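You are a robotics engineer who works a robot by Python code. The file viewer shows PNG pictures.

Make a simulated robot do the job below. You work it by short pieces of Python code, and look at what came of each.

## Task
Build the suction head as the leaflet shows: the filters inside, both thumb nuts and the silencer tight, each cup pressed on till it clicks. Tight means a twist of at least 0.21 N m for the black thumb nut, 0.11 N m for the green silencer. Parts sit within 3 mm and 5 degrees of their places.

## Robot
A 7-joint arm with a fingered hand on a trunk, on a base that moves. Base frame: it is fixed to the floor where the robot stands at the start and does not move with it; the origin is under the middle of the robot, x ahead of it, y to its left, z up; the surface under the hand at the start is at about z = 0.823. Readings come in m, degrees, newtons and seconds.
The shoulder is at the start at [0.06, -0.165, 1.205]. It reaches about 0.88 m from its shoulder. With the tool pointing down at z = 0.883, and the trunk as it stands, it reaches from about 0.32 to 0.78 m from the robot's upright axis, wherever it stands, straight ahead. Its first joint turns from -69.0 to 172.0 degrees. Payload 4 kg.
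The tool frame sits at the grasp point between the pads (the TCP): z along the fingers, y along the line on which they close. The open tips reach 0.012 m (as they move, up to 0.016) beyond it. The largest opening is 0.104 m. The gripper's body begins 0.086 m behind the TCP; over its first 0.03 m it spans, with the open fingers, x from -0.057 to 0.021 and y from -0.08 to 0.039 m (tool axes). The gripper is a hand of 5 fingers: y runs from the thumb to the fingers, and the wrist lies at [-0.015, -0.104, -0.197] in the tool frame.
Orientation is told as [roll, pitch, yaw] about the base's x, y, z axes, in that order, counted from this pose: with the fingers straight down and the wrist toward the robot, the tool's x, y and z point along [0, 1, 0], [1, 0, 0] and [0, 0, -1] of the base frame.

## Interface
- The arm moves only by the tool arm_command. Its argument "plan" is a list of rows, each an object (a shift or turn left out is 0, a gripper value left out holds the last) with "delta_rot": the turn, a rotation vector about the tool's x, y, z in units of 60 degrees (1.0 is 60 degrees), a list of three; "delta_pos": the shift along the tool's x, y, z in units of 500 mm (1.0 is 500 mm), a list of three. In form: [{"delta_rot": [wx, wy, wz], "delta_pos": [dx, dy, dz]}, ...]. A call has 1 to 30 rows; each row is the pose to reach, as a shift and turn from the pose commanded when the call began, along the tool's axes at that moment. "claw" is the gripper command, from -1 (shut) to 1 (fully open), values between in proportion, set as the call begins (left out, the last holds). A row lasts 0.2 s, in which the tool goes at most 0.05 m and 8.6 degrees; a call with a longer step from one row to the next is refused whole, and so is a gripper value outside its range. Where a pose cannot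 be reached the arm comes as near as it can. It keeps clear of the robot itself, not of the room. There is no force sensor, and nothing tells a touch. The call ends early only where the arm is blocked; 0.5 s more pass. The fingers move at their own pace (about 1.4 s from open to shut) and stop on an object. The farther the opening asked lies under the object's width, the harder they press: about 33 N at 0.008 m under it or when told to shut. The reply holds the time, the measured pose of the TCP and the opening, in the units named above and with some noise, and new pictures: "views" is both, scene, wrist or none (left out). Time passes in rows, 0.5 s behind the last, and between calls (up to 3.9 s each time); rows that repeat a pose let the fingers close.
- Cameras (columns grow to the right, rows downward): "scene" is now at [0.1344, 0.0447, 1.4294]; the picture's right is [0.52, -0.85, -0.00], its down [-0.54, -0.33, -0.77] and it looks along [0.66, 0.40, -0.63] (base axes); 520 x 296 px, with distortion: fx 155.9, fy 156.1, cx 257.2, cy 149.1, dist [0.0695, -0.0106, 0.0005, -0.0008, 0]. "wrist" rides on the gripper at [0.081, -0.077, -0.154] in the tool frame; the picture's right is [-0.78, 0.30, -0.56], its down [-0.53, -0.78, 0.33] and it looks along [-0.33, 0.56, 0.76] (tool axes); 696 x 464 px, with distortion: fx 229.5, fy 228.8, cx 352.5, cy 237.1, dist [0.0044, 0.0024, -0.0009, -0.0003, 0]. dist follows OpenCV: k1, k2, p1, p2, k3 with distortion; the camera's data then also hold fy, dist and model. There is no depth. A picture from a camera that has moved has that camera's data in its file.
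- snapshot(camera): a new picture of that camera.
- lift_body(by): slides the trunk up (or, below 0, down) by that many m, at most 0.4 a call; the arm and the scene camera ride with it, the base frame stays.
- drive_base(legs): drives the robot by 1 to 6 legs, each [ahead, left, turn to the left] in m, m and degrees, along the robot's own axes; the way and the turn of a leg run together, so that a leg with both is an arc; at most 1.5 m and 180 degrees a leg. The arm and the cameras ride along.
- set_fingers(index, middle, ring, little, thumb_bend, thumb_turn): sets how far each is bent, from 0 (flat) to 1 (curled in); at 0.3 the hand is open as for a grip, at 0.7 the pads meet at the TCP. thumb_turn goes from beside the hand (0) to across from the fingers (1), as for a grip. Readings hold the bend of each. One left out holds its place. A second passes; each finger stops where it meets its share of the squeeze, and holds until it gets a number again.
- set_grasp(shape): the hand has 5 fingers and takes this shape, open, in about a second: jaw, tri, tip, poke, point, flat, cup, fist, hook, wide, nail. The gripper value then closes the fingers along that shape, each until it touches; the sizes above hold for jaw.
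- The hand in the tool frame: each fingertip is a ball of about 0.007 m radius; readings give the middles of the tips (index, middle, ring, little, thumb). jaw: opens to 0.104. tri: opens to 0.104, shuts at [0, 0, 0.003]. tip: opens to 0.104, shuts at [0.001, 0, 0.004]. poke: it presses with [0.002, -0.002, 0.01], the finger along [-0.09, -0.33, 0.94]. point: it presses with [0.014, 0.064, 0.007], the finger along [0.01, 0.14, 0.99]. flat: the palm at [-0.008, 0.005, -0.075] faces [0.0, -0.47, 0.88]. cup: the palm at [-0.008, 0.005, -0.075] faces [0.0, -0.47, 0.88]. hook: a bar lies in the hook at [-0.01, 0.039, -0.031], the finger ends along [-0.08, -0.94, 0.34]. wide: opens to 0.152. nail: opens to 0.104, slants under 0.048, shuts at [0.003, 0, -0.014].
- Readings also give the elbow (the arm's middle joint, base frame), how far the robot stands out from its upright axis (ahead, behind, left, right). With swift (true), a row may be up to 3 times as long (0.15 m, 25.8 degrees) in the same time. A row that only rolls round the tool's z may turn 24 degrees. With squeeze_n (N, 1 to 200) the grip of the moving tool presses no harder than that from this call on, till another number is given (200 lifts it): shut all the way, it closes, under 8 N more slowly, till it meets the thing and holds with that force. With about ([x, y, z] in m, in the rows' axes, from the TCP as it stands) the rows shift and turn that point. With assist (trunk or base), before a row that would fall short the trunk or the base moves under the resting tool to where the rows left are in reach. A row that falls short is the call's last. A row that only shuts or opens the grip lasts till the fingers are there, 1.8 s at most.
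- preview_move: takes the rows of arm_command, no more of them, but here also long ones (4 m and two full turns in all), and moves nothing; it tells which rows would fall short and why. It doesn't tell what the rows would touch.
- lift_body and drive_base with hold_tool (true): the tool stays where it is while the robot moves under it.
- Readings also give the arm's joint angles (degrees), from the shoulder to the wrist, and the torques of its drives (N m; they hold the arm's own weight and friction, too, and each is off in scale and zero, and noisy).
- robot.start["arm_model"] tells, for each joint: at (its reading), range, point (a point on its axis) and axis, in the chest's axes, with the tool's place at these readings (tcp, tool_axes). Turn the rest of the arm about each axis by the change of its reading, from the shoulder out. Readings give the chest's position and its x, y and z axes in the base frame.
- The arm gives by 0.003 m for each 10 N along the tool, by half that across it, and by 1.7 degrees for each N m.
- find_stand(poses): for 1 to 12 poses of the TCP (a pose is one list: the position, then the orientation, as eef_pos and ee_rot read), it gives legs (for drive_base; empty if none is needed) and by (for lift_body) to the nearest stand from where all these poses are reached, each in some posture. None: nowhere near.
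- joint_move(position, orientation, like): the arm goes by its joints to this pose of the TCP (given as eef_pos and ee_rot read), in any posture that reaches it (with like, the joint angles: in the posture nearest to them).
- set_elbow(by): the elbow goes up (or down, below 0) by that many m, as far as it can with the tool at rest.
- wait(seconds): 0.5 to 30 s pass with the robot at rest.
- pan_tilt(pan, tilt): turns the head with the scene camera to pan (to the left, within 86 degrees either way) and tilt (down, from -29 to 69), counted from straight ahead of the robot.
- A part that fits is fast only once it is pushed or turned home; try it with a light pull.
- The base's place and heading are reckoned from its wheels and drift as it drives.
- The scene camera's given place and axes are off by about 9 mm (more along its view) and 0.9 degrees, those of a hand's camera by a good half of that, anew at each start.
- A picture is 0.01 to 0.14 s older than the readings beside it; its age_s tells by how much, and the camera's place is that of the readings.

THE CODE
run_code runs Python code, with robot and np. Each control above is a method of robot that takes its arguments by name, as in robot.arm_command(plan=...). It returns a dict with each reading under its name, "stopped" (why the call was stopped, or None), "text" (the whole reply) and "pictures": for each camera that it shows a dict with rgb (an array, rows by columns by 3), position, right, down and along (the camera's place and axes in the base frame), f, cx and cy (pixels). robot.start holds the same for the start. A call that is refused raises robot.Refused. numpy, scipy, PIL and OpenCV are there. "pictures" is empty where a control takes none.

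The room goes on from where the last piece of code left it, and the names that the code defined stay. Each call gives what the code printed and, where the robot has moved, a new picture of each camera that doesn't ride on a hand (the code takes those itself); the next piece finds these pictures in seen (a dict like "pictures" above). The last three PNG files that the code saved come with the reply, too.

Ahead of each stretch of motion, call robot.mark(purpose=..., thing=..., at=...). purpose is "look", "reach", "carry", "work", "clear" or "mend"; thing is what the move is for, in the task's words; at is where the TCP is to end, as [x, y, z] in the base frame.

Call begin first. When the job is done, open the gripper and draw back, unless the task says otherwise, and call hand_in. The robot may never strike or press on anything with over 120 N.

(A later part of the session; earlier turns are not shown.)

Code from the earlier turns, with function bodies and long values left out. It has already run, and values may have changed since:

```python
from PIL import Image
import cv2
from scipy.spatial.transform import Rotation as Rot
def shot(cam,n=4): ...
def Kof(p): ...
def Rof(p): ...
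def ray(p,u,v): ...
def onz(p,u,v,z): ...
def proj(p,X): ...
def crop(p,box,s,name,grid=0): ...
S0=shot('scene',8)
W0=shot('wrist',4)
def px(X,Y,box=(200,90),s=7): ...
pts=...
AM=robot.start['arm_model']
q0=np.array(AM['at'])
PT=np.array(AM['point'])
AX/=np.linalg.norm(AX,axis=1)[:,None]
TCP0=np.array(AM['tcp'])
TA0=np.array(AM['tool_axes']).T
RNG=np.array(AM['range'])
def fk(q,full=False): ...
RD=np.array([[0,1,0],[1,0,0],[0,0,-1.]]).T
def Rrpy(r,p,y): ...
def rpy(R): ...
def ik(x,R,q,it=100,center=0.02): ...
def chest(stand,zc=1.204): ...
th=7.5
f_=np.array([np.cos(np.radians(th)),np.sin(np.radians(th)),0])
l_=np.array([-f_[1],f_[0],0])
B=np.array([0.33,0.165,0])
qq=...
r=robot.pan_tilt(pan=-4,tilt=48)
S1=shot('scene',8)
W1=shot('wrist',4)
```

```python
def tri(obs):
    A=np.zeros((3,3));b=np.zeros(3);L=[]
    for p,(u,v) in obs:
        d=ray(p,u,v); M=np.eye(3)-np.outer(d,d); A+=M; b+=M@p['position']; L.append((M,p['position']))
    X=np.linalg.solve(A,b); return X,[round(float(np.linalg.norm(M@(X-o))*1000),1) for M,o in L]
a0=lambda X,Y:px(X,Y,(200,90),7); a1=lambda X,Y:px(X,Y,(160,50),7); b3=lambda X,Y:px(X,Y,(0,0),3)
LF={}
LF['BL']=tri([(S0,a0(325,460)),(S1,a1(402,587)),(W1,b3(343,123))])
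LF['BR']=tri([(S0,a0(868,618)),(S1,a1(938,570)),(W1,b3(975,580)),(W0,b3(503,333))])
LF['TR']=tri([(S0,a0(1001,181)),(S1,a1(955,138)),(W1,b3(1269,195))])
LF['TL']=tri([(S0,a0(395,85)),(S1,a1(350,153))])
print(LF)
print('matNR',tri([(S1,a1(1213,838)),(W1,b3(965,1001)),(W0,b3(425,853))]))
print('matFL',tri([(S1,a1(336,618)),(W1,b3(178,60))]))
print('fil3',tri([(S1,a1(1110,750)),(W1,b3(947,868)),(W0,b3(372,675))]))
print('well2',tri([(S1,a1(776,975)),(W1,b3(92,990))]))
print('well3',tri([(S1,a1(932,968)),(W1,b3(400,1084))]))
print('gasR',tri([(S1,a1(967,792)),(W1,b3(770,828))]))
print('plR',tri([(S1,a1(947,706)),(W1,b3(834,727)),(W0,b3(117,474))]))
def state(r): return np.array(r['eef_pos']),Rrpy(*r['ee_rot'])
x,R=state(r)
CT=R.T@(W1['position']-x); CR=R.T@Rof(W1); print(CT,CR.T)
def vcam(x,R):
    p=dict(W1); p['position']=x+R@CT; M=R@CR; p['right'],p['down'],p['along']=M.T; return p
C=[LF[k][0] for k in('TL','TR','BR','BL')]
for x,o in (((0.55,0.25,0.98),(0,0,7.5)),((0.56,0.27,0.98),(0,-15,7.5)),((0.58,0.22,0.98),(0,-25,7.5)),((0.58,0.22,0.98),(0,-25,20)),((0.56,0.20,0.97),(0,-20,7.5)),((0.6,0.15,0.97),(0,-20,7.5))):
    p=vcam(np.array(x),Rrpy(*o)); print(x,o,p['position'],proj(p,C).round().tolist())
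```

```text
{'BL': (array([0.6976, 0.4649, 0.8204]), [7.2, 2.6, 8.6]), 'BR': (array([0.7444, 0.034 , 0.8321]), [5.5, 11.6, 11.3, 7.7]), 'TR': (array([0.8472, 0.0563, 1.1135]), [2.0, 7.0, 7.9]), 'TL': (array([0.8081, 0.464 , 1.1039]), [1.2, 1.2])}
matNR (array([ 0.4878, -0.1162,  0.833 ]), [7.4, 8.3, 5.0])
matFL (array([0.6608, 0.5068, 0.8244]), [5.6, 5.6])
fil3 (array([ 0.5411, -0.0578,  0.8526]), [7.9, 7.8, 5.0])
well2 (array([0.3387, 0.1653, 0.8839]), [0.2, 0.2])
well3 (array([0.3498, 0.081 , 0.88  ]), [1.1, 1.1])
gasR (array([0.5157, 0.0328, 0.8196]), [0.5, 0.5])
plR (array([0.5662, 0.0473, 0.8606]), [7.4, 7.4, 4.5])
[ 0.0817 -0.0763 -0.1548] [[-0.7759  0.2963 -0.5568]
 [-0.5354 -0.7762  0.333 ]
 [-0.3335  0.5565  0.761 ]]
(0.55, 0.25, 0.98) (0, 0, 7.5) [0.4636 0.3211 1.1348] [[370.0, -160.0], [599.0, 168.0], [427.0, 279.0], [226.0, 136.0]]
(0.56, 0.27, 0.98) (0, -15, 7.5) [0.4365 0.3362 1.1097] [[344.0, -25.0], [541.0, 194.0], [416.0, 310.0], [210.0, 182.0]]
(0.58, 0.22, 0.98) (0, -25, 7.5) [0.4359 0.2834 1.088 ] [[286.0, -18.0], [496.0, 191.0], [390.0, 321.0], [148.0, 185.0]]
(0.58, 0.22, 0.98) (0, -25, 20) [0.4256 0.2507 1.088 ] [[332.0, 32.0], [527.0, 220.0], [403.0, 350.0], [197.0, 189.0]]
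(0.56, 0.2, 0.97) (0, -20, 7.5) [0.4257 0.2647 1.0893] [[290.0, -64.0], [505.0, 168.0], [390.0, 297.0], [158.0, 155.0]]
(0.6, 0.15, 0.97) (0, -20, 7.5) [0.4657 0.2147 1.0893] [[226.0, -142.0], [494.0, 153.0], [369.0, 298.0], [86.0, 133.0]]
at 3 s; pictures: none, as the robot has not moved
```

```python
from scipy.spatial.transform import Slerp
from scipy.interpolate import PchipInterpolator
# noise of the camera pose
ps=[robot.snapshot(camera='wrist')['pictures']['wrist'] for i in range(12)]
print(np.std([p['position'] for p in ps],0), np.std([p['along'] for p in ps],0))
class G: pass
g=G(); g.r=r; g.x,g.R=state(r); g.log=[]
def rows_from(poses):
    return [dict(delta_pos=(g.R.T@(x-g.x)/0.5).tolist(),delta_rot=(Rot.from_matrix(g.R.T@R).as_rotvec()/np.radians(60)).tolist()) for x,R in poses]
def path(wps,v=0.04,w=7.0,blend=0.03,vend=None,minrows=1):
    # smooth path from the commanded pose through way points [(x,R),...], corners rounded, eased at both ends
    X=[g.x]+[np.array(a[0],float) for a in wps]; Rs=[g.R]+[a[1] for a in wps]
    L=[max(np.linalg.norm(X[i+1]-X[i])/v,np.degrees(Rot.from_matrix(Rs[i].T@Rs[i+1]).magnitude())/w,1e-4) for i in range(len(wps))]
    T=np.r_[0,np.cumsum(L)]; sl=Slerp(T,Rot.from_matrix(np.array(Rs))); X=np.array(X)
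    lin=lambda t:np.array([np.interp(t,T,X[:,k]) for k in range(3)])
    def pos(t):
        for i in range(1,len(T)-1):
            b=min(blend/v,L[i-1]/2,L[i]/2)
            if abs(t-T[i])<b:
                s=(t-T[i]+b)/(2*b); return (1-s)**2*lin(T[i]-b)+2*s*(1-s)*X[i]+s*s*lin(T[i]+b)
        return lin(t)
    ta=min(2.0,T[-1]); n=max(minrows,int(np.ceil(T[-1]+ta)))
    tt=np.linspace(0,1,2001); a=ta/(T[-1]+ta); vel=np.minimum(1,np.minimum(tt,1-tt)/max(a,1e-6)); s=np.cumsum(vel); s=s/s[-1]*T[-1]
    out=[]
    for k in range(1,n+1):
        t=min(T[-1],np.interp(k/n,tt,s)); out.append((pos(t),sl(t).as_matrix()))
    return out
def send(poses,**kw):
    for i in range(0,len(poses),30):
        ch=poses[i:i+30]
        r=robot.arm_command(plan=rows_from(ch),**kw); g.r=r; g.log.append(r)
        x,R=state(r)
        if r['stopped']:
            print('STOPPED',r['stopped']); g.x,g.R=x,R; return r
        g.x,g.R=np.array(ch[-1][0]),ch[-1][1]
    return r
def show(r=None):
    r=r or g.r; x,R=state(r)
    print('t',r['time'],'pos',x,'rot',r['ee_rot'],'err mm',((x-g.x)*1000).round(1),'gap',r['finger_gap'],'q',r['joint angles'],'tq',r['joint torques'],'chest z',r['chest position'][2])
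def go(wps,v=0.04,w=7.0,blend=0.03,minrows=1,**kw):
    r=send(path(wps,v,w,blend,minrows=minrows),**kw); show(r); return r
VIEWS={}
def look(name,n=6):
    p=shot('wrist',n); p['x'],p['R']=state(g.r); VIEWS[name]=p; return p
VIEWS['W1']=W1; W1['x'],W1['R']=state(r)
P=path([((0.585,0.24,0.99),Rrpy(0,-22,12))])
print(robot.preview_move(plan=rows_from(P))['text'])
robot.mark(purpose='look',thing='leaflet',at=[0.585,0.24,0.99])
r=send(P); show()
W2=look('W2',10)
crop(W2,(0,0,696,464),3,'b.png',20)
```

```text
[0. 0. 0.] [0. 0. 0.]
every row is in reach
fingertips at the last pose, as now bent (base frame): [[0.635, 0.258, 1.01], [0.64, 0.242, 1.009], [0.642, 0.225, 1.013], [0.637, 0.208, 1.03], [0.53, 0.229, 0.967]]
t 5.9 pos [0.5843 0.2408 0.9929] rot [-0.2, -21.9, 12.0] err mm [-0.7  0.8  2.9] gap 0.1036 q [67.1, 33.1, -71.5, 100.6, -159.9, 68.8, -115.2] tq [18.79, 2.57, 7.34, 1.67, -0.69, -0.48, 0.1] chest z 1.205
at 6 s; pictures: scene
```

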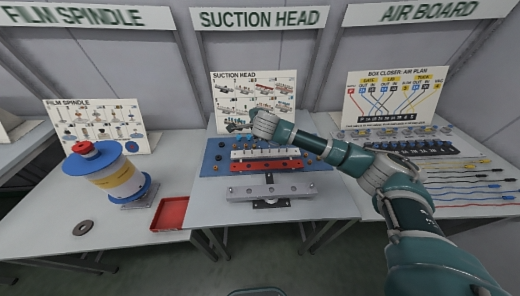

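View /workdir/runs/start0/b.png

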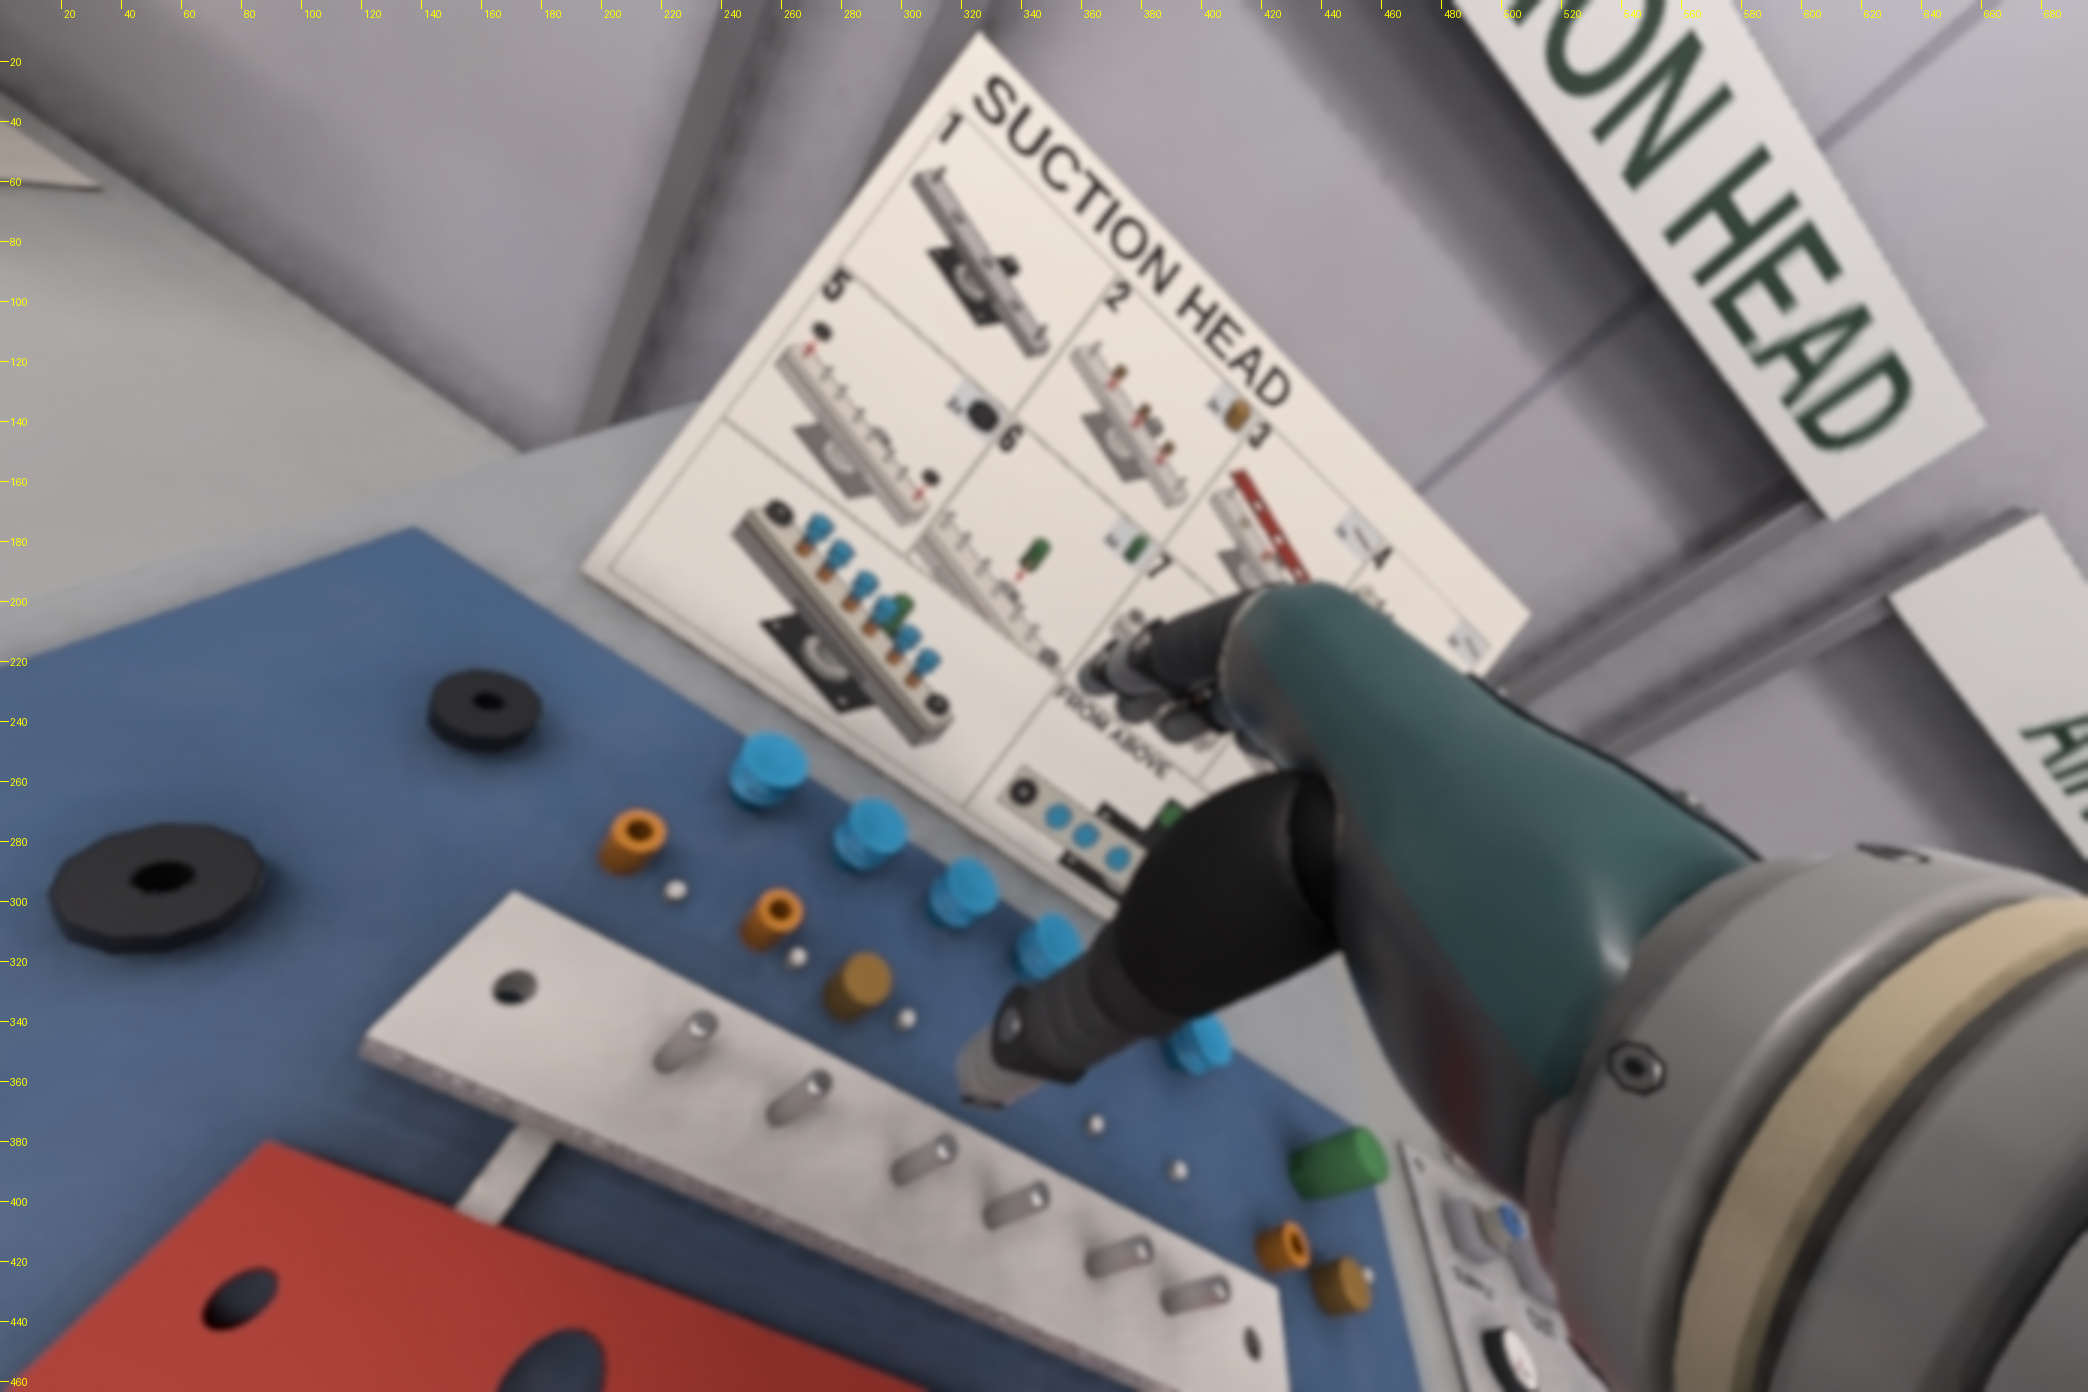

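```python
def rectify(p,O,ex,ey,w,h,res,name=None,interp=cv2.INTER_CUBIC):
    U,V=np.meshgrid(np.arange(int(w/res))*res,np.arange(int(h/res))*res)
    X=O+U[...,None]*ex+V[...,None]*ey
    uv=proj(p,X.reshape(-1,3)).reshape(U.shape+(2,)).astype(np.float32)
    im=cv2.remap(p['rgb'],uv[...,0],uv[...,1],interp)
    if name: Image.fromarray(im).save(name)
    return im
TL,TR,BR,BL=C
ex=(TR-TL+BR-BL); ex/=np.linalg.norm(ex); ey=(BL-TL+BR-TR); ey-=ex*(ex@ey); ey/=np.linalg.norm(ey)
im=rectify(W2,TL-0.02*ex-0.02*ey,ex,ey,0.47,0.35,0.00028)
bl=cv2.GaussianBlur(im,(0,0),5); Image.fromarray(cv2.addWeighted(im,1.9,bl,-0.9,0)).save('a.png')
print(W2['position'],g.x+g.R@CT)
```

```text
[0.4418 0.2932 1.106 ] [0.4421 0.2932 1.1049]
at 6 s; pictures: a.png
```

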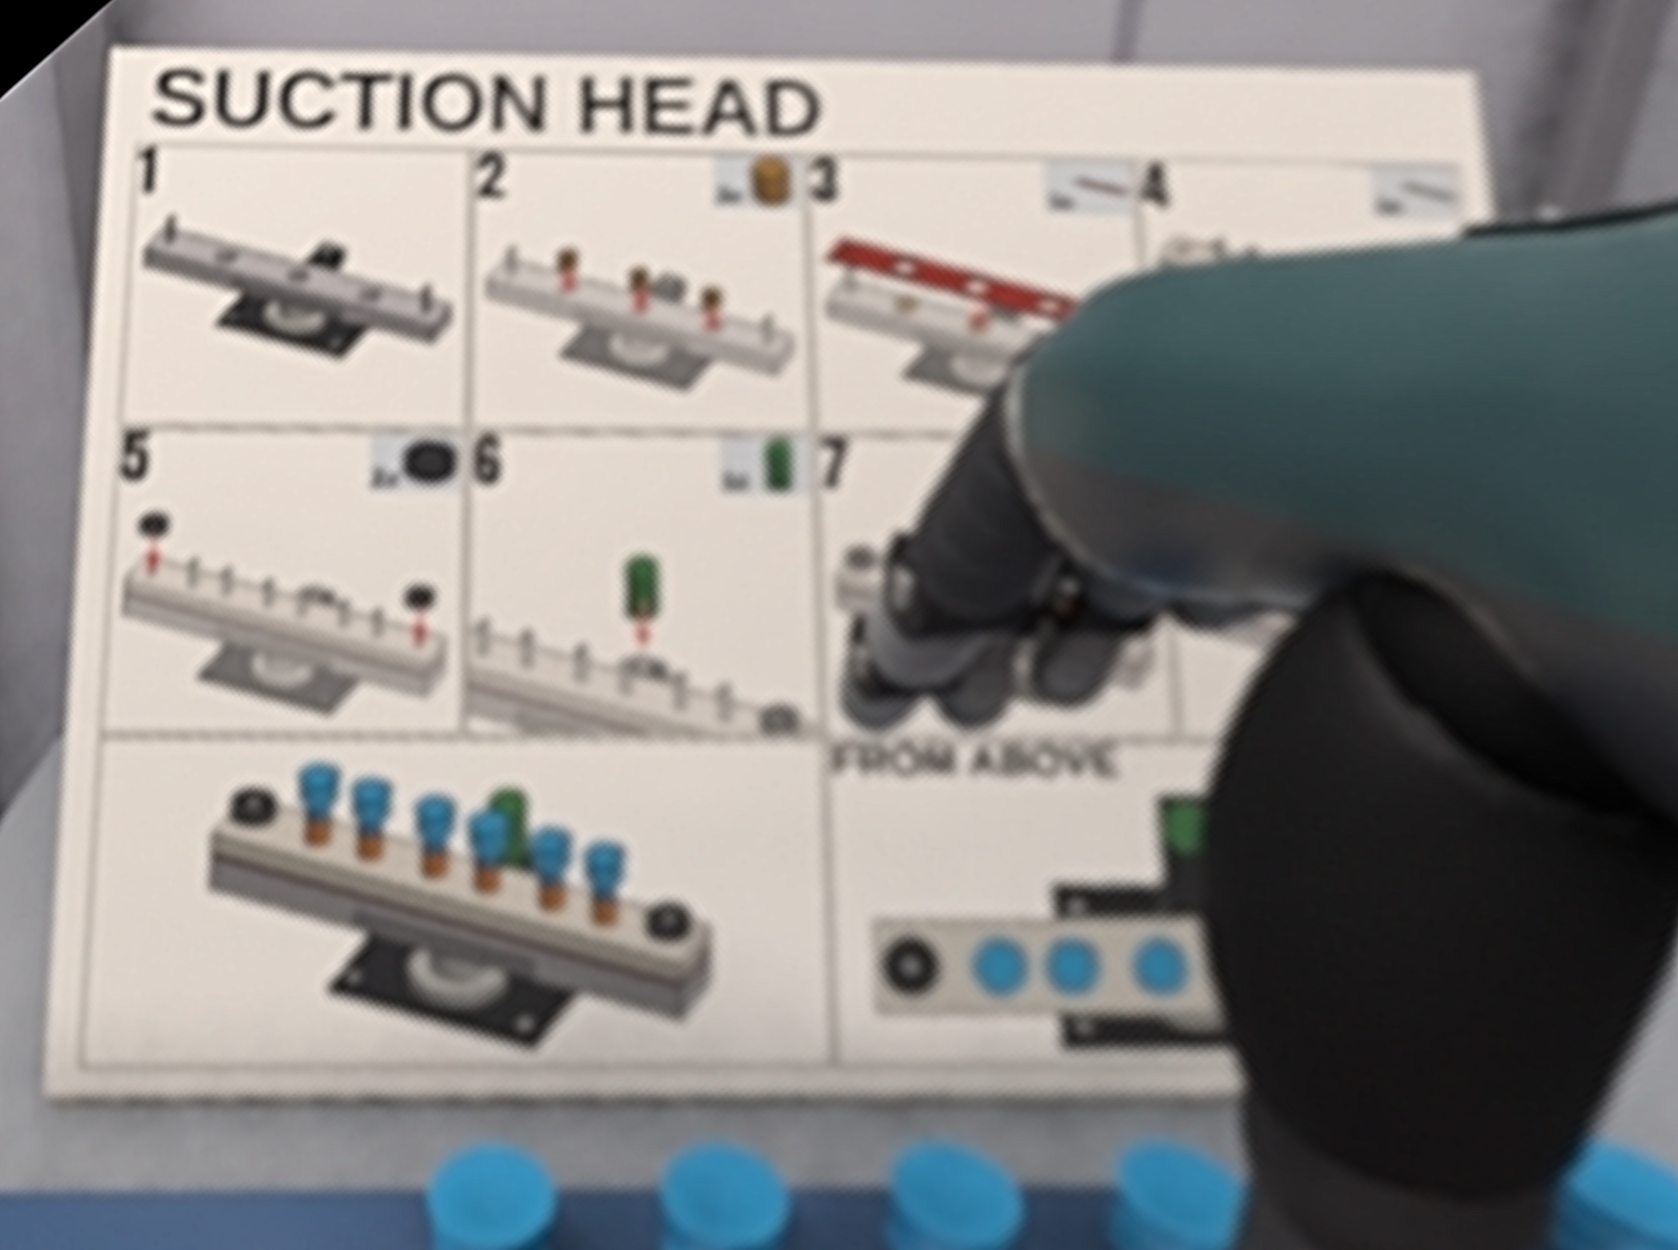

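```python
im=rectify(W1,TL-0.02*ex-0.02*ey+0.15*ex,ex,ey,0.33,0.35,0.00028)
bl=cv2.GaussianBlur(im,(0,0),5); Image.fromarray(cv2.addWeighted(im,1.9,bl,-0.9,0)).save('a.png')
OB={ # name: {view:(X,Y) in the 3x pictures}
'nut1':dict(W1=(233,204),W2=(489,701)),'nut2':dict(W1=(5,264),W2=(162,877)),
'sl1':dict(W1=(361,318),W2=(640,830)),'sl2':dict(W1=(483,396),W2=(780,909)),'f1':dict(W1=(555,457),W2=(868,978)),
'plL':dict(W1=(243,377),W2=(515,987)),'plR':dict(W1=(834,727),W2=(1252,1343)),'gasL':dict(W1=(90,479),W2=(240,1299)),
'plFL':dict(W1=(243,324),W2=(514,890)),'plNL':dict(W1=(137,374),W2=(366,1035)),'plFR':dict(W1=(879,714),W2=(1277,1289)),
'gasFL':dict(W1=(97,418),W2=(269,1139)),'matFL':dict(W1=(178,60),W2=(415,526)),
'st1':dict(W1=(347,409),W2=(704,1024)),'st2':dict(W1=(441,465),W2=(820,1083)),'st3':dict(W1=(545,527),W2=(945,1148)),'st4':dict(W1=(622,573),W2=(1038,1195)),'st5':dict(W1=(710,626),W2=(1142,1249)),'st6':dict(W1=(773,666),W2=(1219,1289)),
'peg1':dict(W1=(408,372),W2=(676,889)),'peg2':dict(W1=(511,438),W2=(798,956)),'peg3':dict(W1=(606,498),W2=(907,1018)),'peg5':dict(W1=(772,603),W2=(1097,1124)),'peg6':dict(W1=(845,650),W2=(1179,1169)),
'cup1':dict(W1=(484,289),W2=(774,761)),'cup2':dict(W1=(583,357),W2=(876,825)),'cup3':dict(W1=(671,419),W2=(970,884)),
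'green':dict(W1=(1012,672),W2=(1368,1153)),'sl3':dict(W1=(925,708),W2=(1297,1244)),'f2':dict(W1=(972,744),W2=(1356,1284)),'lfBL':dict(W1=(343,123),W2=(581,570)),'lfTR':dict(W1=(1269,195),W2=(1532,614))}
for n,o in OB.items():
    print(n,*tri([(VIEWS[k],b3(*v)) for k,v in o.items()]))
a=robot.snapshot(camera='wrist')['pictures']['wrist']; b=robot.snapshot(camera='wrist')['pictures']['wrist']
print(a['position'],b['position'],W2['position'],np.std(a['rgb'].astype(float)-b['rgb']))
```

```text
nut1 [0.5972 0.3992 0.8701] [2.2, 2.2]
nut2 [0.516  0.3989 0.8642] [1.1, 1.1]
sl1 [0.59   0.3341 0.8725] [2.3, 2.3]
sl2 [0.5971 0.2802 0.8731] [2.3, 2.3]
f1 [0.595  0.239  0.8738] [2.6, 2.6]
plL [0.5302 0.3227 0.8779] [1.8, 1.8]
plR [0.5646 0.0432 0.8816] [1.9, 1.9]
gasL [0.4668 0.315  0.8656] [1.6, 1.6]
plFL [0.5497 0.3431 0.8774] [2.0, 2.0]
plNL [0.5066 0.3378 0.876 ] [1.8, 1.8]
plFR [0.5882 0.0282 0.8817] [1.7, 1.7]
gasFL [0.4872 0.3356 0.8644] [1.6, 1.6]
matFL [0.6473 0.48   0.8572] [1.9, 1.9]
st1 [0.5357 0.2788 0.9043] [2.4, 2.4]
st2 [0.5402 0.2432 0.9048] [2.2, 2.2]
st3 [0.5458 0.2001 0.9047] [1.8, 1.8]
st4 [0.5502 0.1649 0.9053] [1.7, 1.7]
st5 [0.5557 0.1213 0.9055] [1.5, 1.5]
st6 [0.5591 0.0868 0.9065] [1.8, 1.8]
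peg1 [0.5887 0.3127 0.8596] [2.0, 2.0]
peg2 [0.5944 0.2635 0.8609] [2.2, 2.2]
peg3 [0.6006 0.2144 0.8611] [1.9, 1.9]
peg5 [0.613  0.1163 0.8621] [1.6, 1.6]
peg6 [0.6197 0.0673 0.8618] [1.9, 1.9]
cup1 [0.6402 0.3192 0.8843] [2.1, 2.1]
cup2 [0.6487 0.2711 0.8824] [2.2, 2.2]
cup3 [0.6551 0.2221 0.8825] [2.5, 2.5]
green [ 0.6626 -0.0203  0.9006] [2.4, 2.4]
sl3 [0.6143 0.0081 0.8769] [2.0, 2.0]
f2 [ 0.6148 -0.0291  0.8784] [2.4, 2.4]
lfBL [0.6842 0.4404 0.8558] [2.2, 2.2]
lfTR [0.8832 0.0531 1.1127] [2.3, 2.3]
[0.4418 0.2932 1.106 ] [0.4418 0.2932 1.106 ] [0.4418 0.2932 1.106 ] 1.109800651821607
at 6 s; pictures: a.png
```

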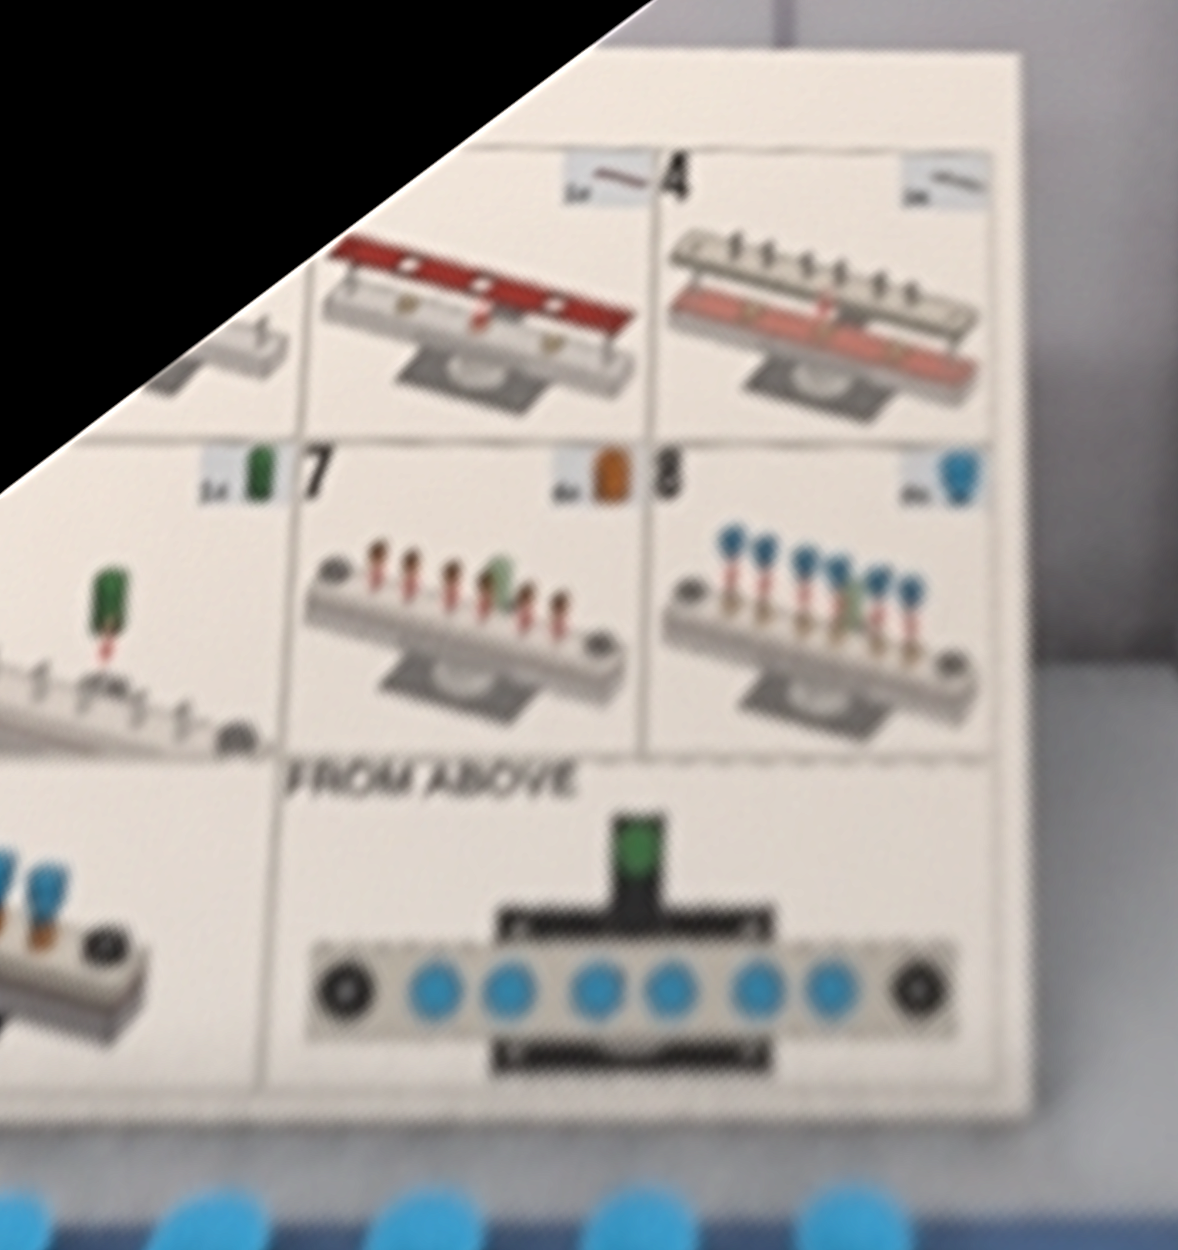

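```python
claw=lambda gap: float(np.clip(gap/0.052-1,-1,1))
robot.mark(purpose='reach',thing='filter',at=[0.54,-0.056,0.872])
r=robot.set_grasp(shape='tri'); print(r['text'])
r=go([((0.54,-0.055,0.935),Rrpy(0,0,0))],claw=claw(0.036))
print(r['fingertips'],r['bend'])
W3=look('W3'); print(W3['position'],g.x+g.R@CT)
crop(W3,(0,0,696,464),3,'b.png',20)
S=shot('scene',6); crop(S,(220,90,380,220),8,'a.png',10)
```

```text
time: 6.8
eef_pos: [0.5837, 0.2392, 0.9914]
ee_rot: [-0.3, -22.1, 11.9]
finger_gap: 0.1023
shape: tri
bend: [0.31, 0.3, 0.93, 0.92, 0.3, 0.97]
fingertips: [[0.0086, 0.0579, 0.0031], [-0.0089, 0.0588, 0.0035], [-0.0246, -0.0068, -0.0526], [-0.0367, -0.0095, -0.0545], [0.0007, -0.0591, 0.0024]]
joint angles: [67.0, 33.2, -71.5, 100.5, -160.0, 68.6, -115.2]
joint torques: [18.74, 2.32, 7.4, 1.63, -0.66, -0.56, 0.04]
elbow: [0.2924, -0.1022, 1.095]
trunk travel left (down, up): [-0.7, 0.21]
robot x, y, heading: [-0.0827, 0.1865, 7.5]
stands out: [0.736, 0.24, 0.24, 0.41]
chest position: [-0.079, 0.187, 1.205]
chest axes: [[0.9915, 0.1303, -0.0029], [-0.1303, 0.9915, 0.0021], [0.0032, -0.0017, 1.0]]
head pan, tilt: [-4.1, 48.0]
t 10.0 pos [ 0.5376 -0.0544  0.9371] rot [-0.1, -0.1, 0.2] err mm [-2.4  0.6  2.1] gap 0.0359 q [62.8, 67.8, -67.8, 101.9, -126.6, 61.4, -133.5] tq [14.47, 6.29, 8.1, 0.52, -0.17, -0.59, 0.04] chest z 1.2044
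[[0.0098, 0.0244, 0.0031], [-0.0095, 0.0253, 0.0031], [-0.0257, -0.0068, -0.0545], [-0.0363, -0.0082, -0.0616], [-0.0002, -0.0255, 0.0032]] [0.56, 0.56, 0.95, 0.96, 0.56, 1.0]
[0.4596 0.0265 1.0923] [0.4637 0.0267 1.0898]
at 10 s; pictures: scene, a.png
```

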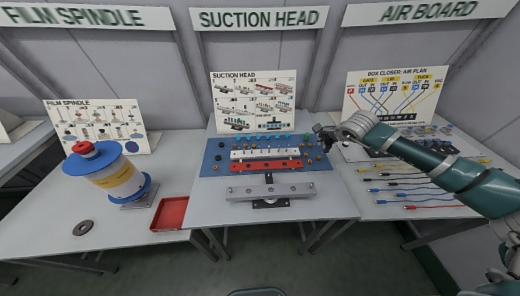

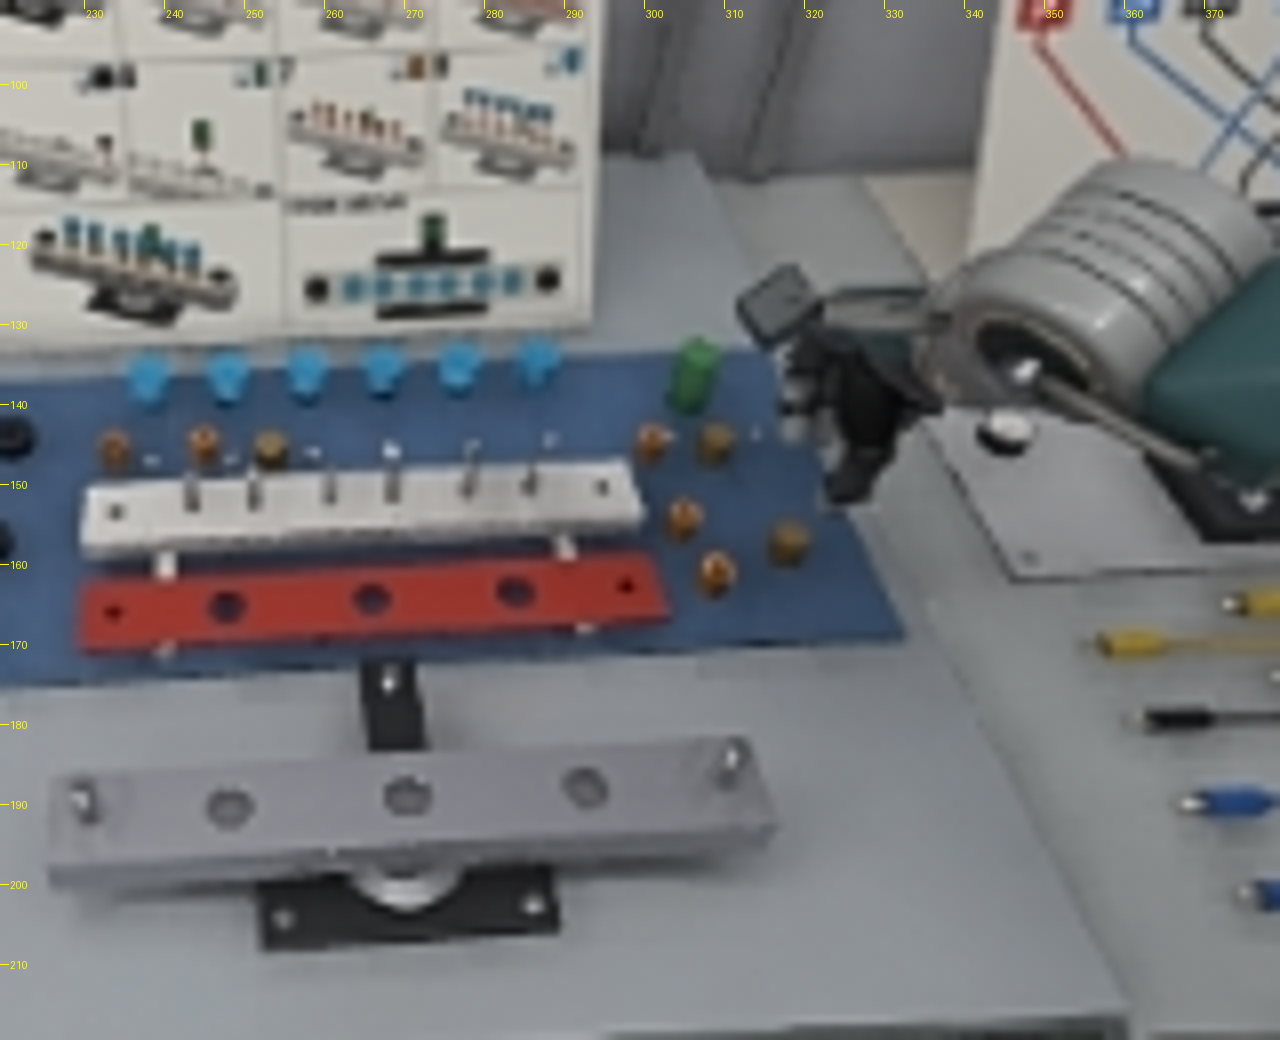

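View /workdir/runs/start0/b.png

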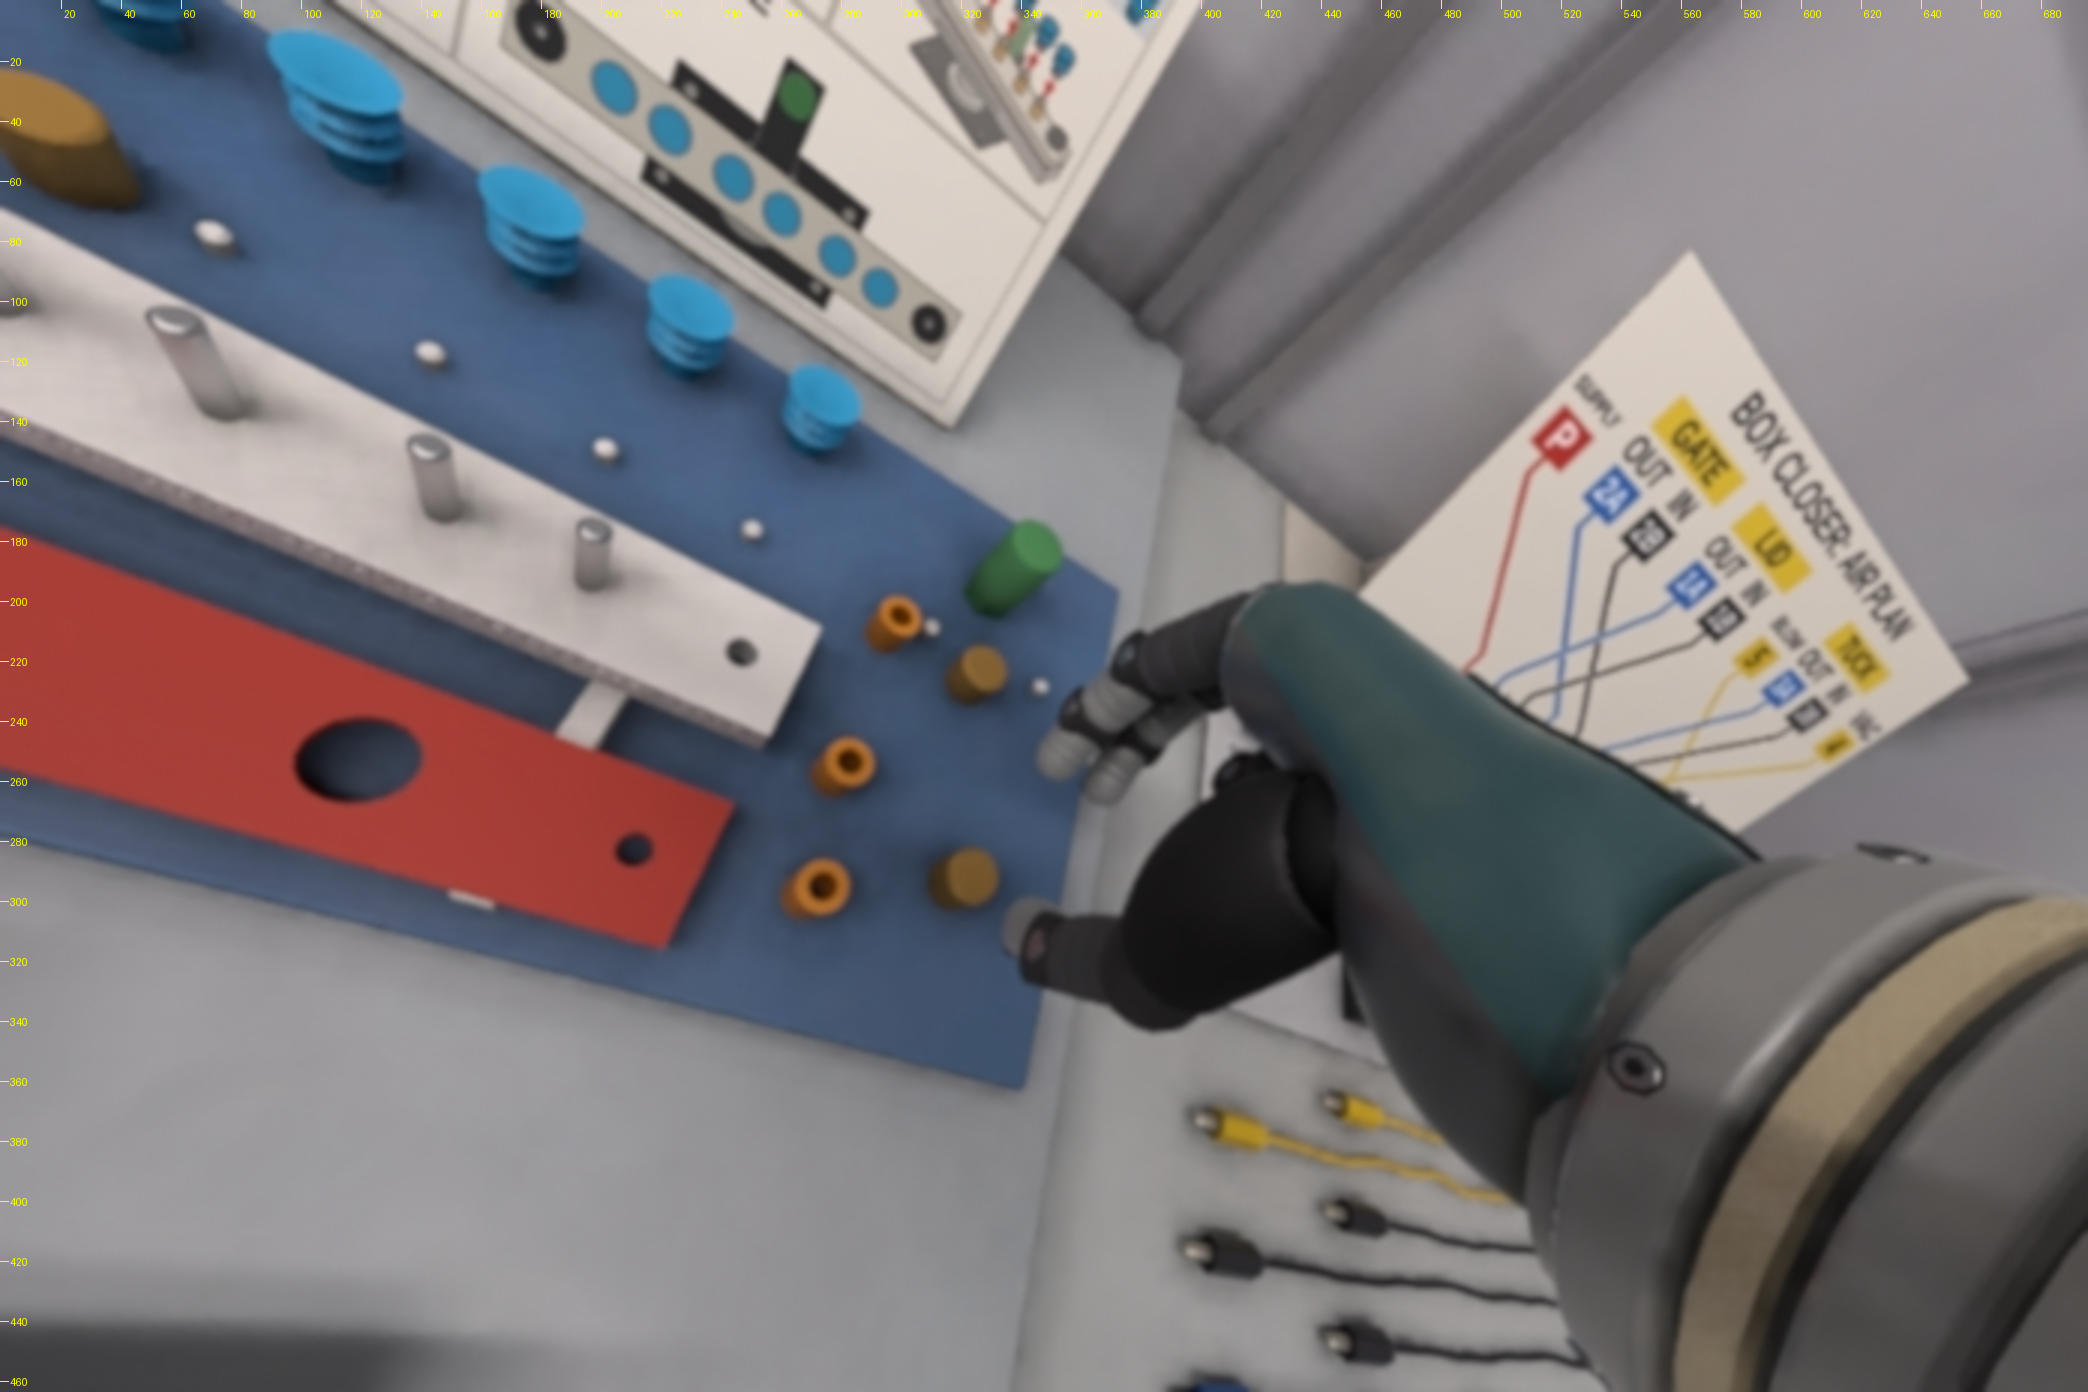

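```python
CT0=np.array([0.081,-0.077,-0.154])
s=robot.snapshot(camera='wrist'); print(s.keys(), s['text'])
for i in range(3):
    r=robot.wait(seconds=0.5); x,R=state(r); p=robot.snapshot(camera='wrist')['pictures']['wrist']
    print(r['time'],x,r['ee_rot'],'cam',p['position'],p['along'],p['right'],'CT',R.T@(p['position']-x),r['joint angles'],r['chest position'],r['chest axes'][2])
print(repr(p['position'].tolist()),p['along'].tolist())
print(W3['position'],W3['along'],W3['right'])
g.r=r
```

```text
dict_keys(['stopped', 'text', 'taken', 'pictures']) taken
10.5 [ 0.5377 -0.0544  0.9372] [-0.1, -0.1, 0.2] cam [0.4597 0.0265 1.0925] [ 0.559 -0.334 -0.759] [ 0.2971 -0.7738  0.5594] CT [ 0.0809 -0.0774 -0.1556] [62.9, 67.8, -67.8, 101.9, -126.6, 61.4, -133.6] [-0.0801, 0.1846, 1.2044] [0.0026, -0.0033, 1.0]
11.0 [ 0.5377 -0.0543  0.9372] [-0.1, -0.1, 0.2] cam [0.4597 0.0265 1.0925] [ 0.5591 -0.3338 -0.759 ] [ 0.2972 -0.7739  0.5593] CT [ 0.0808 -0.0774 -0.1556] [62.9, 67.8, -67.8, 101.9, -126.6, 61.4, -133.6] [-0.0801, 0.1846, 1.2044] [0.0026, -0.0033, 1.0]
11.5 [ 0.5377 -0.0543  0.9371] [-0.1, -0.1, 0.2] cam [0.4597 0.0266 1.0924] [ 0.559  -0.3337 -0.759 ] [ 0.2973 -0.7739  0.5593] CT [ 0.0809 -0.0774 -0.1556] [62.9, 67.8, -67.8, 101.9, -126.6, 61.4, -133.6] [-0.0801, 0.1846, 1.2044] [0.0026, -0.0033, 1.0]
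[0.4597, 0.0266, 1.0924] [0.559, -0.3337, -0.759]
[0.4596 0.0265 1.0923] [ 0.5589 -0.3341 -0.759 ] [ 0.2972 -0.7738  0.5595]
at 12 s; pictures: scene
```

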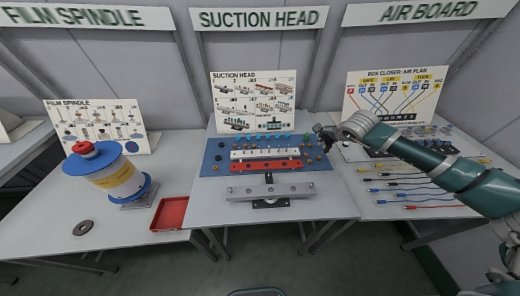

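```python
from scipy.optimize import least_squares
from scipy.ndimage import map_coordinates, gaussian_filter1d
def samp(p,uv):
    im=p.setdefault('f32',p['rgb'].astype(np.float32)) if 'f32' not in p else p['f32']
    return np.stack([map_coordinates(im[...,c],[uv[:,1],uv[:,0]],order=3,mode='nearest',prefilter=False) for c in range(3)],-1)
def edges(p,c,r,tol,angs,e1=np.array([1.,0,0]),e2=np.array([0,1.,0]),fn=None):
    rr=np.linspace(max(r-tol,r*0.15),r+tol,41); D=np.cos(angs)[:,None]*e1+np.sin(angs)[:,None]*e2
    X=c+rr[None,:,None]*D[:,None,:]; uv=proj(p,X.reshape(-1,3)); I=samp(p,uv).reshape(len(angs),len(rr),3)
    ok=((uv[:,0]>1)&(uv[:,0]<p['rgb'].shape[1]-2)&(uv[:,1]>1)&(uv[:,1]<p['rgb'].shape[0]-2)).reshape(len(angs),-1).all(1)
    Gd=np.linalg.norm(np.gradient(I,axis=1),axis=2) if fn is None else np.maximum(0,np.gradient(fn(I),axis=1))
    out=[]
    for i in range(len(angs)):
        k=np.argmax(Gd[i])
        if not ok[i] or k in(0,len(rr)-1): continue
        a,b,cc=Gd[i,k-1:k+2]; d=0.5*(a-cc)/(a-2*b+cc-1e-9)
        out.append((*(c+(rr[k]+d*(rr[1]-rr[0]))*D[i]),b/(rr[1]-rr[0])*1e-3))
    return np.array(out)
def fitcirc(p,c,r,tol=0.002,it=3,angs=None,fixr=False,fn=None,ret=False):
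    c=np.array(c,float); angs=np.radians(np.arange(0,360,7.5)) if angs is None else np.radians(angs); r0=r
    for k in range(it):
        E=edges(p,c,r,tol,angs,fn=fn)
        if len(E)<8: return None
        f=lambda v:(np.hypot(E[:,0]-v[0],E[:,1]-v[1])-(r0 if fixr else v[2]))*1000
        s=least_squares(f,[c[0],c[1],r],loss='cauchy',f_scale=0.25,x_scale=1e-3)
        c[:2]=s.x[:2]; r=r0 if fixr else s.x[2]
    res=np.median(np.abs(s.fun))
    return (c,r,res,len(E),E) if ret else (c,r,res,len(E))
OB['sl3']['W3']=(901,615); OB['f2']['W3']=(981,669); OB['green']['W3']=(1037,548); OB['plR']['W3']=(742,652); OB['plFR']['W3']=(822,629)
OB['st4']['W3']=(175,320); OB['st5']['W3']=(429,448); OB['st6']['W3']=(594,530); OB['peg3']['W3']=(213,233); OB['peg5']['W3']=(606,448); OB['peg6']['W3']=(752,529); OB['cup3']['W3']=(336,73)
OB.update(peg4=dict(W1=(692,553),W3=(430,352)),peg8=dict(W1=(1011,757),W3=(1041,686)),cup4=dict(W1=(752,474),W3=(532,202)),cup5=dict(W1=(826,526),W3=(692,305)),cup6=dict(W1=(895,574),W3=(825,394)),
 sl4=dict(W1=(886,793),W3=(850,761)),sl5=dict(W1=(864,861),W3=(823,886)),f3=dict(W1=(949,867),W3=(972,876)),gasR=dict(W1=(770,828),W3=(634,850)),gas3=dict(W1=(655,768),W3=(359,759)),
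 gasFR=dict(W1=(821,813),W3=(735,804)),gasNR=dict(W1=(783,882),W3=(665,950)),matNR=dict(W1=(965,1001),W3=(1024,1090)),matFR=dict(W1=(1078,695),W3=(1119,592)),lfBR=dict(W1=(975,580),W3=(951,430)),plNR=dict(W1=(846,772),W3=(769,739)))
def rad(n):
    if n.startswith('cup'): return 0.013
    if n in('f1','f2','f3'): return 0.009
    if n=='green': return 0.0095
    if n in('gas1','gas2','gas3'): return 0.0115
    if n in('plL','plR','gasL','gasR','nut1','nut2') or n.startswith('sl'): return 0.0045
    return None
UV={n:{k:np.array(b3(*v)) for k,v in o.items()} for n,o in OB.items()}; WT={n:{k:0.4 for k in o} for n,o in OB.items()}
for n,o in UV.items():
    if rad(n):
        X,_=tri([(VIEWS[k],v) for k,v in o.items()]); s=n
        for k in o:
            p=VIEWS[k]; f=fitcirc(p,onz(p,*o[k],X[2]),rad(n),0.0025)
            if f is None: continue
            uv=proj(p,f[0])[0]; s+=' | %s r %.2f res %.2f n %d d %s'%(k,f[1]*1000,f[2],f[3],(uv-o[k]).round(1))
            if f[2]<0.2 and np.linalg.norm(uv-o[k])<1.2 and f[3]>36: o[k]=uv; WT[n][k]=1
        print(s)
```

```text
nut1 | W1 r 3.54 res 0.25 n 48 d [ 0.2 -0.1] | W2 r 3.73 res 0.09 n 48 d [0.  0.2]
nut2 | W1 r 3.31 res 0.02 n 8 d [-1.2 -0.1] | W2 r 4.22 res 0.16 n 48 d [0.6 0. ]
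sl1 | W1 r 3.50 res 0.10 n 48 d [ 0.2 -0.3] | W2 r 3.84 res 0.04 n 48 d [-0.   0.2]
sl2 | W1 r 3.45 res 0.10 n 48 d [0.4 0.1] | W2 r 3.76 res 0.01 n 48 d [0.2 0.3]
f1 | W1 r 9.61 res 0.23 n 48 d [ 0.4 -0.5] | W2 r 9.72 res 0.04 n 48 d [0.  0.1]
plL | W1 r 4.24 res 0.06 n 48 d [0.3 0.5] | W2 r 4.58 res 0.05 n 48 d [0.2 0.1]
plR | W1 r 3.82 res 0.03 n 48 d [0.1 0.1] | W2 r 4.32 res 0.12 n 48 d [0.1 0.3] | W3 r 4.38 res 0.03 n 48 d [0.1 0.2]
gasL | W1 r 4.20 res 0.10 n 48 d [0.5 0.1] | W2 r 4.62 res 0.02 n 48 d [ 0.5 -0.2]
cup1 | W1 r 13.16 res 0.15 n 47 d [ 0.9 -0.2] | W2 r 13.20 res 0.15 n 47 d [ 0.8 -0.5]
cup2 | W1 r 13.21 res 0.16 n 47 d [ 0.3 -0.2] | W2 r 13.35 res 0.11 n 48 d [1.1 0.1]
cup3 | W1 r 13.43 res 0.19 n 47 d [ 0.4 -0.2] | W2 r 13.48 res 0.25 n 48 d [1.2 0.4] | W3 r 13.33 res 0.13 n 47 d [ 0.8 -0.1]
green | W1 r 11.60 res 0.15 n 38 d [ 0.6 -0. ] | W2 r 12.69 res 0.30 n 45 d [1.2 0.2] | W3 r 12.06 res 0.23 n 47 d [ 0.3 -0.8]
sl3 | W1 r 3.19 res 0.03 n 48 d [0.2 0.1] | W2 r 3.66 res 0.09 n 48 d [-0.   0.1] | W3 r 3.71 res 0.05 n 48 d [0.  0.3]
f2 | W1 r 9.52 res 0.11 n 48 d [ 0.4 -0.2] | W2 r 9.95 res 0.43 n 45 d [-0.4  0.1] | W3 r 9.63 res 0.14 n 48 d [ 1.4 -0.4]
cup4 | W1 r 13.46 res 0.13 n 45 d [0.2 0.4] | W3 r 13.43 res 0.18 n 47 d [0.5 0. ]
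cup5 | W1 r 13.40 res 0.10 n 45 d [0.4 0.4] | W3 r 13.15 res 0.19 n 48 d [0.4 0.7]
cup6 | W1 r 13.38 res 0.15 n 44 d [0.4 0.4] | W3 r 13.11 res 0.25 n 47 d [0.6 0.4]
sl4 | W1 r 4.63 res 0.02 n 48 d [0.1 0.1] | W3 r 6.85 res 0.04 n 48 d [0.1 0.2]
sl5 | W1 r 3.41 res 0.03 n 48 d [-0.   0.1] | W3 r 4.15 res 0.02 n 48 d [0.1 0.1]
f3 | W1 r 9.09 res 0.22 n 48 d [-0.   0.3] | W3 r 8.98 res 0.11 n 48 d [ 0.4 -0. ]
gasR | W1 r 3.86 res 0.05 n 48 d [0.2 0.2] | W3 r 4.59 res 0.05 n 48 d [ 0.2 -0.1]
gas3 | W1 r 10.30 res 0.06 n 48 d [0.4 0.5] | W3 r 10.97 res 0.03 n 48 d [0.6 0.1]
at 12 s; pictures: none, as the robot has not moved
```

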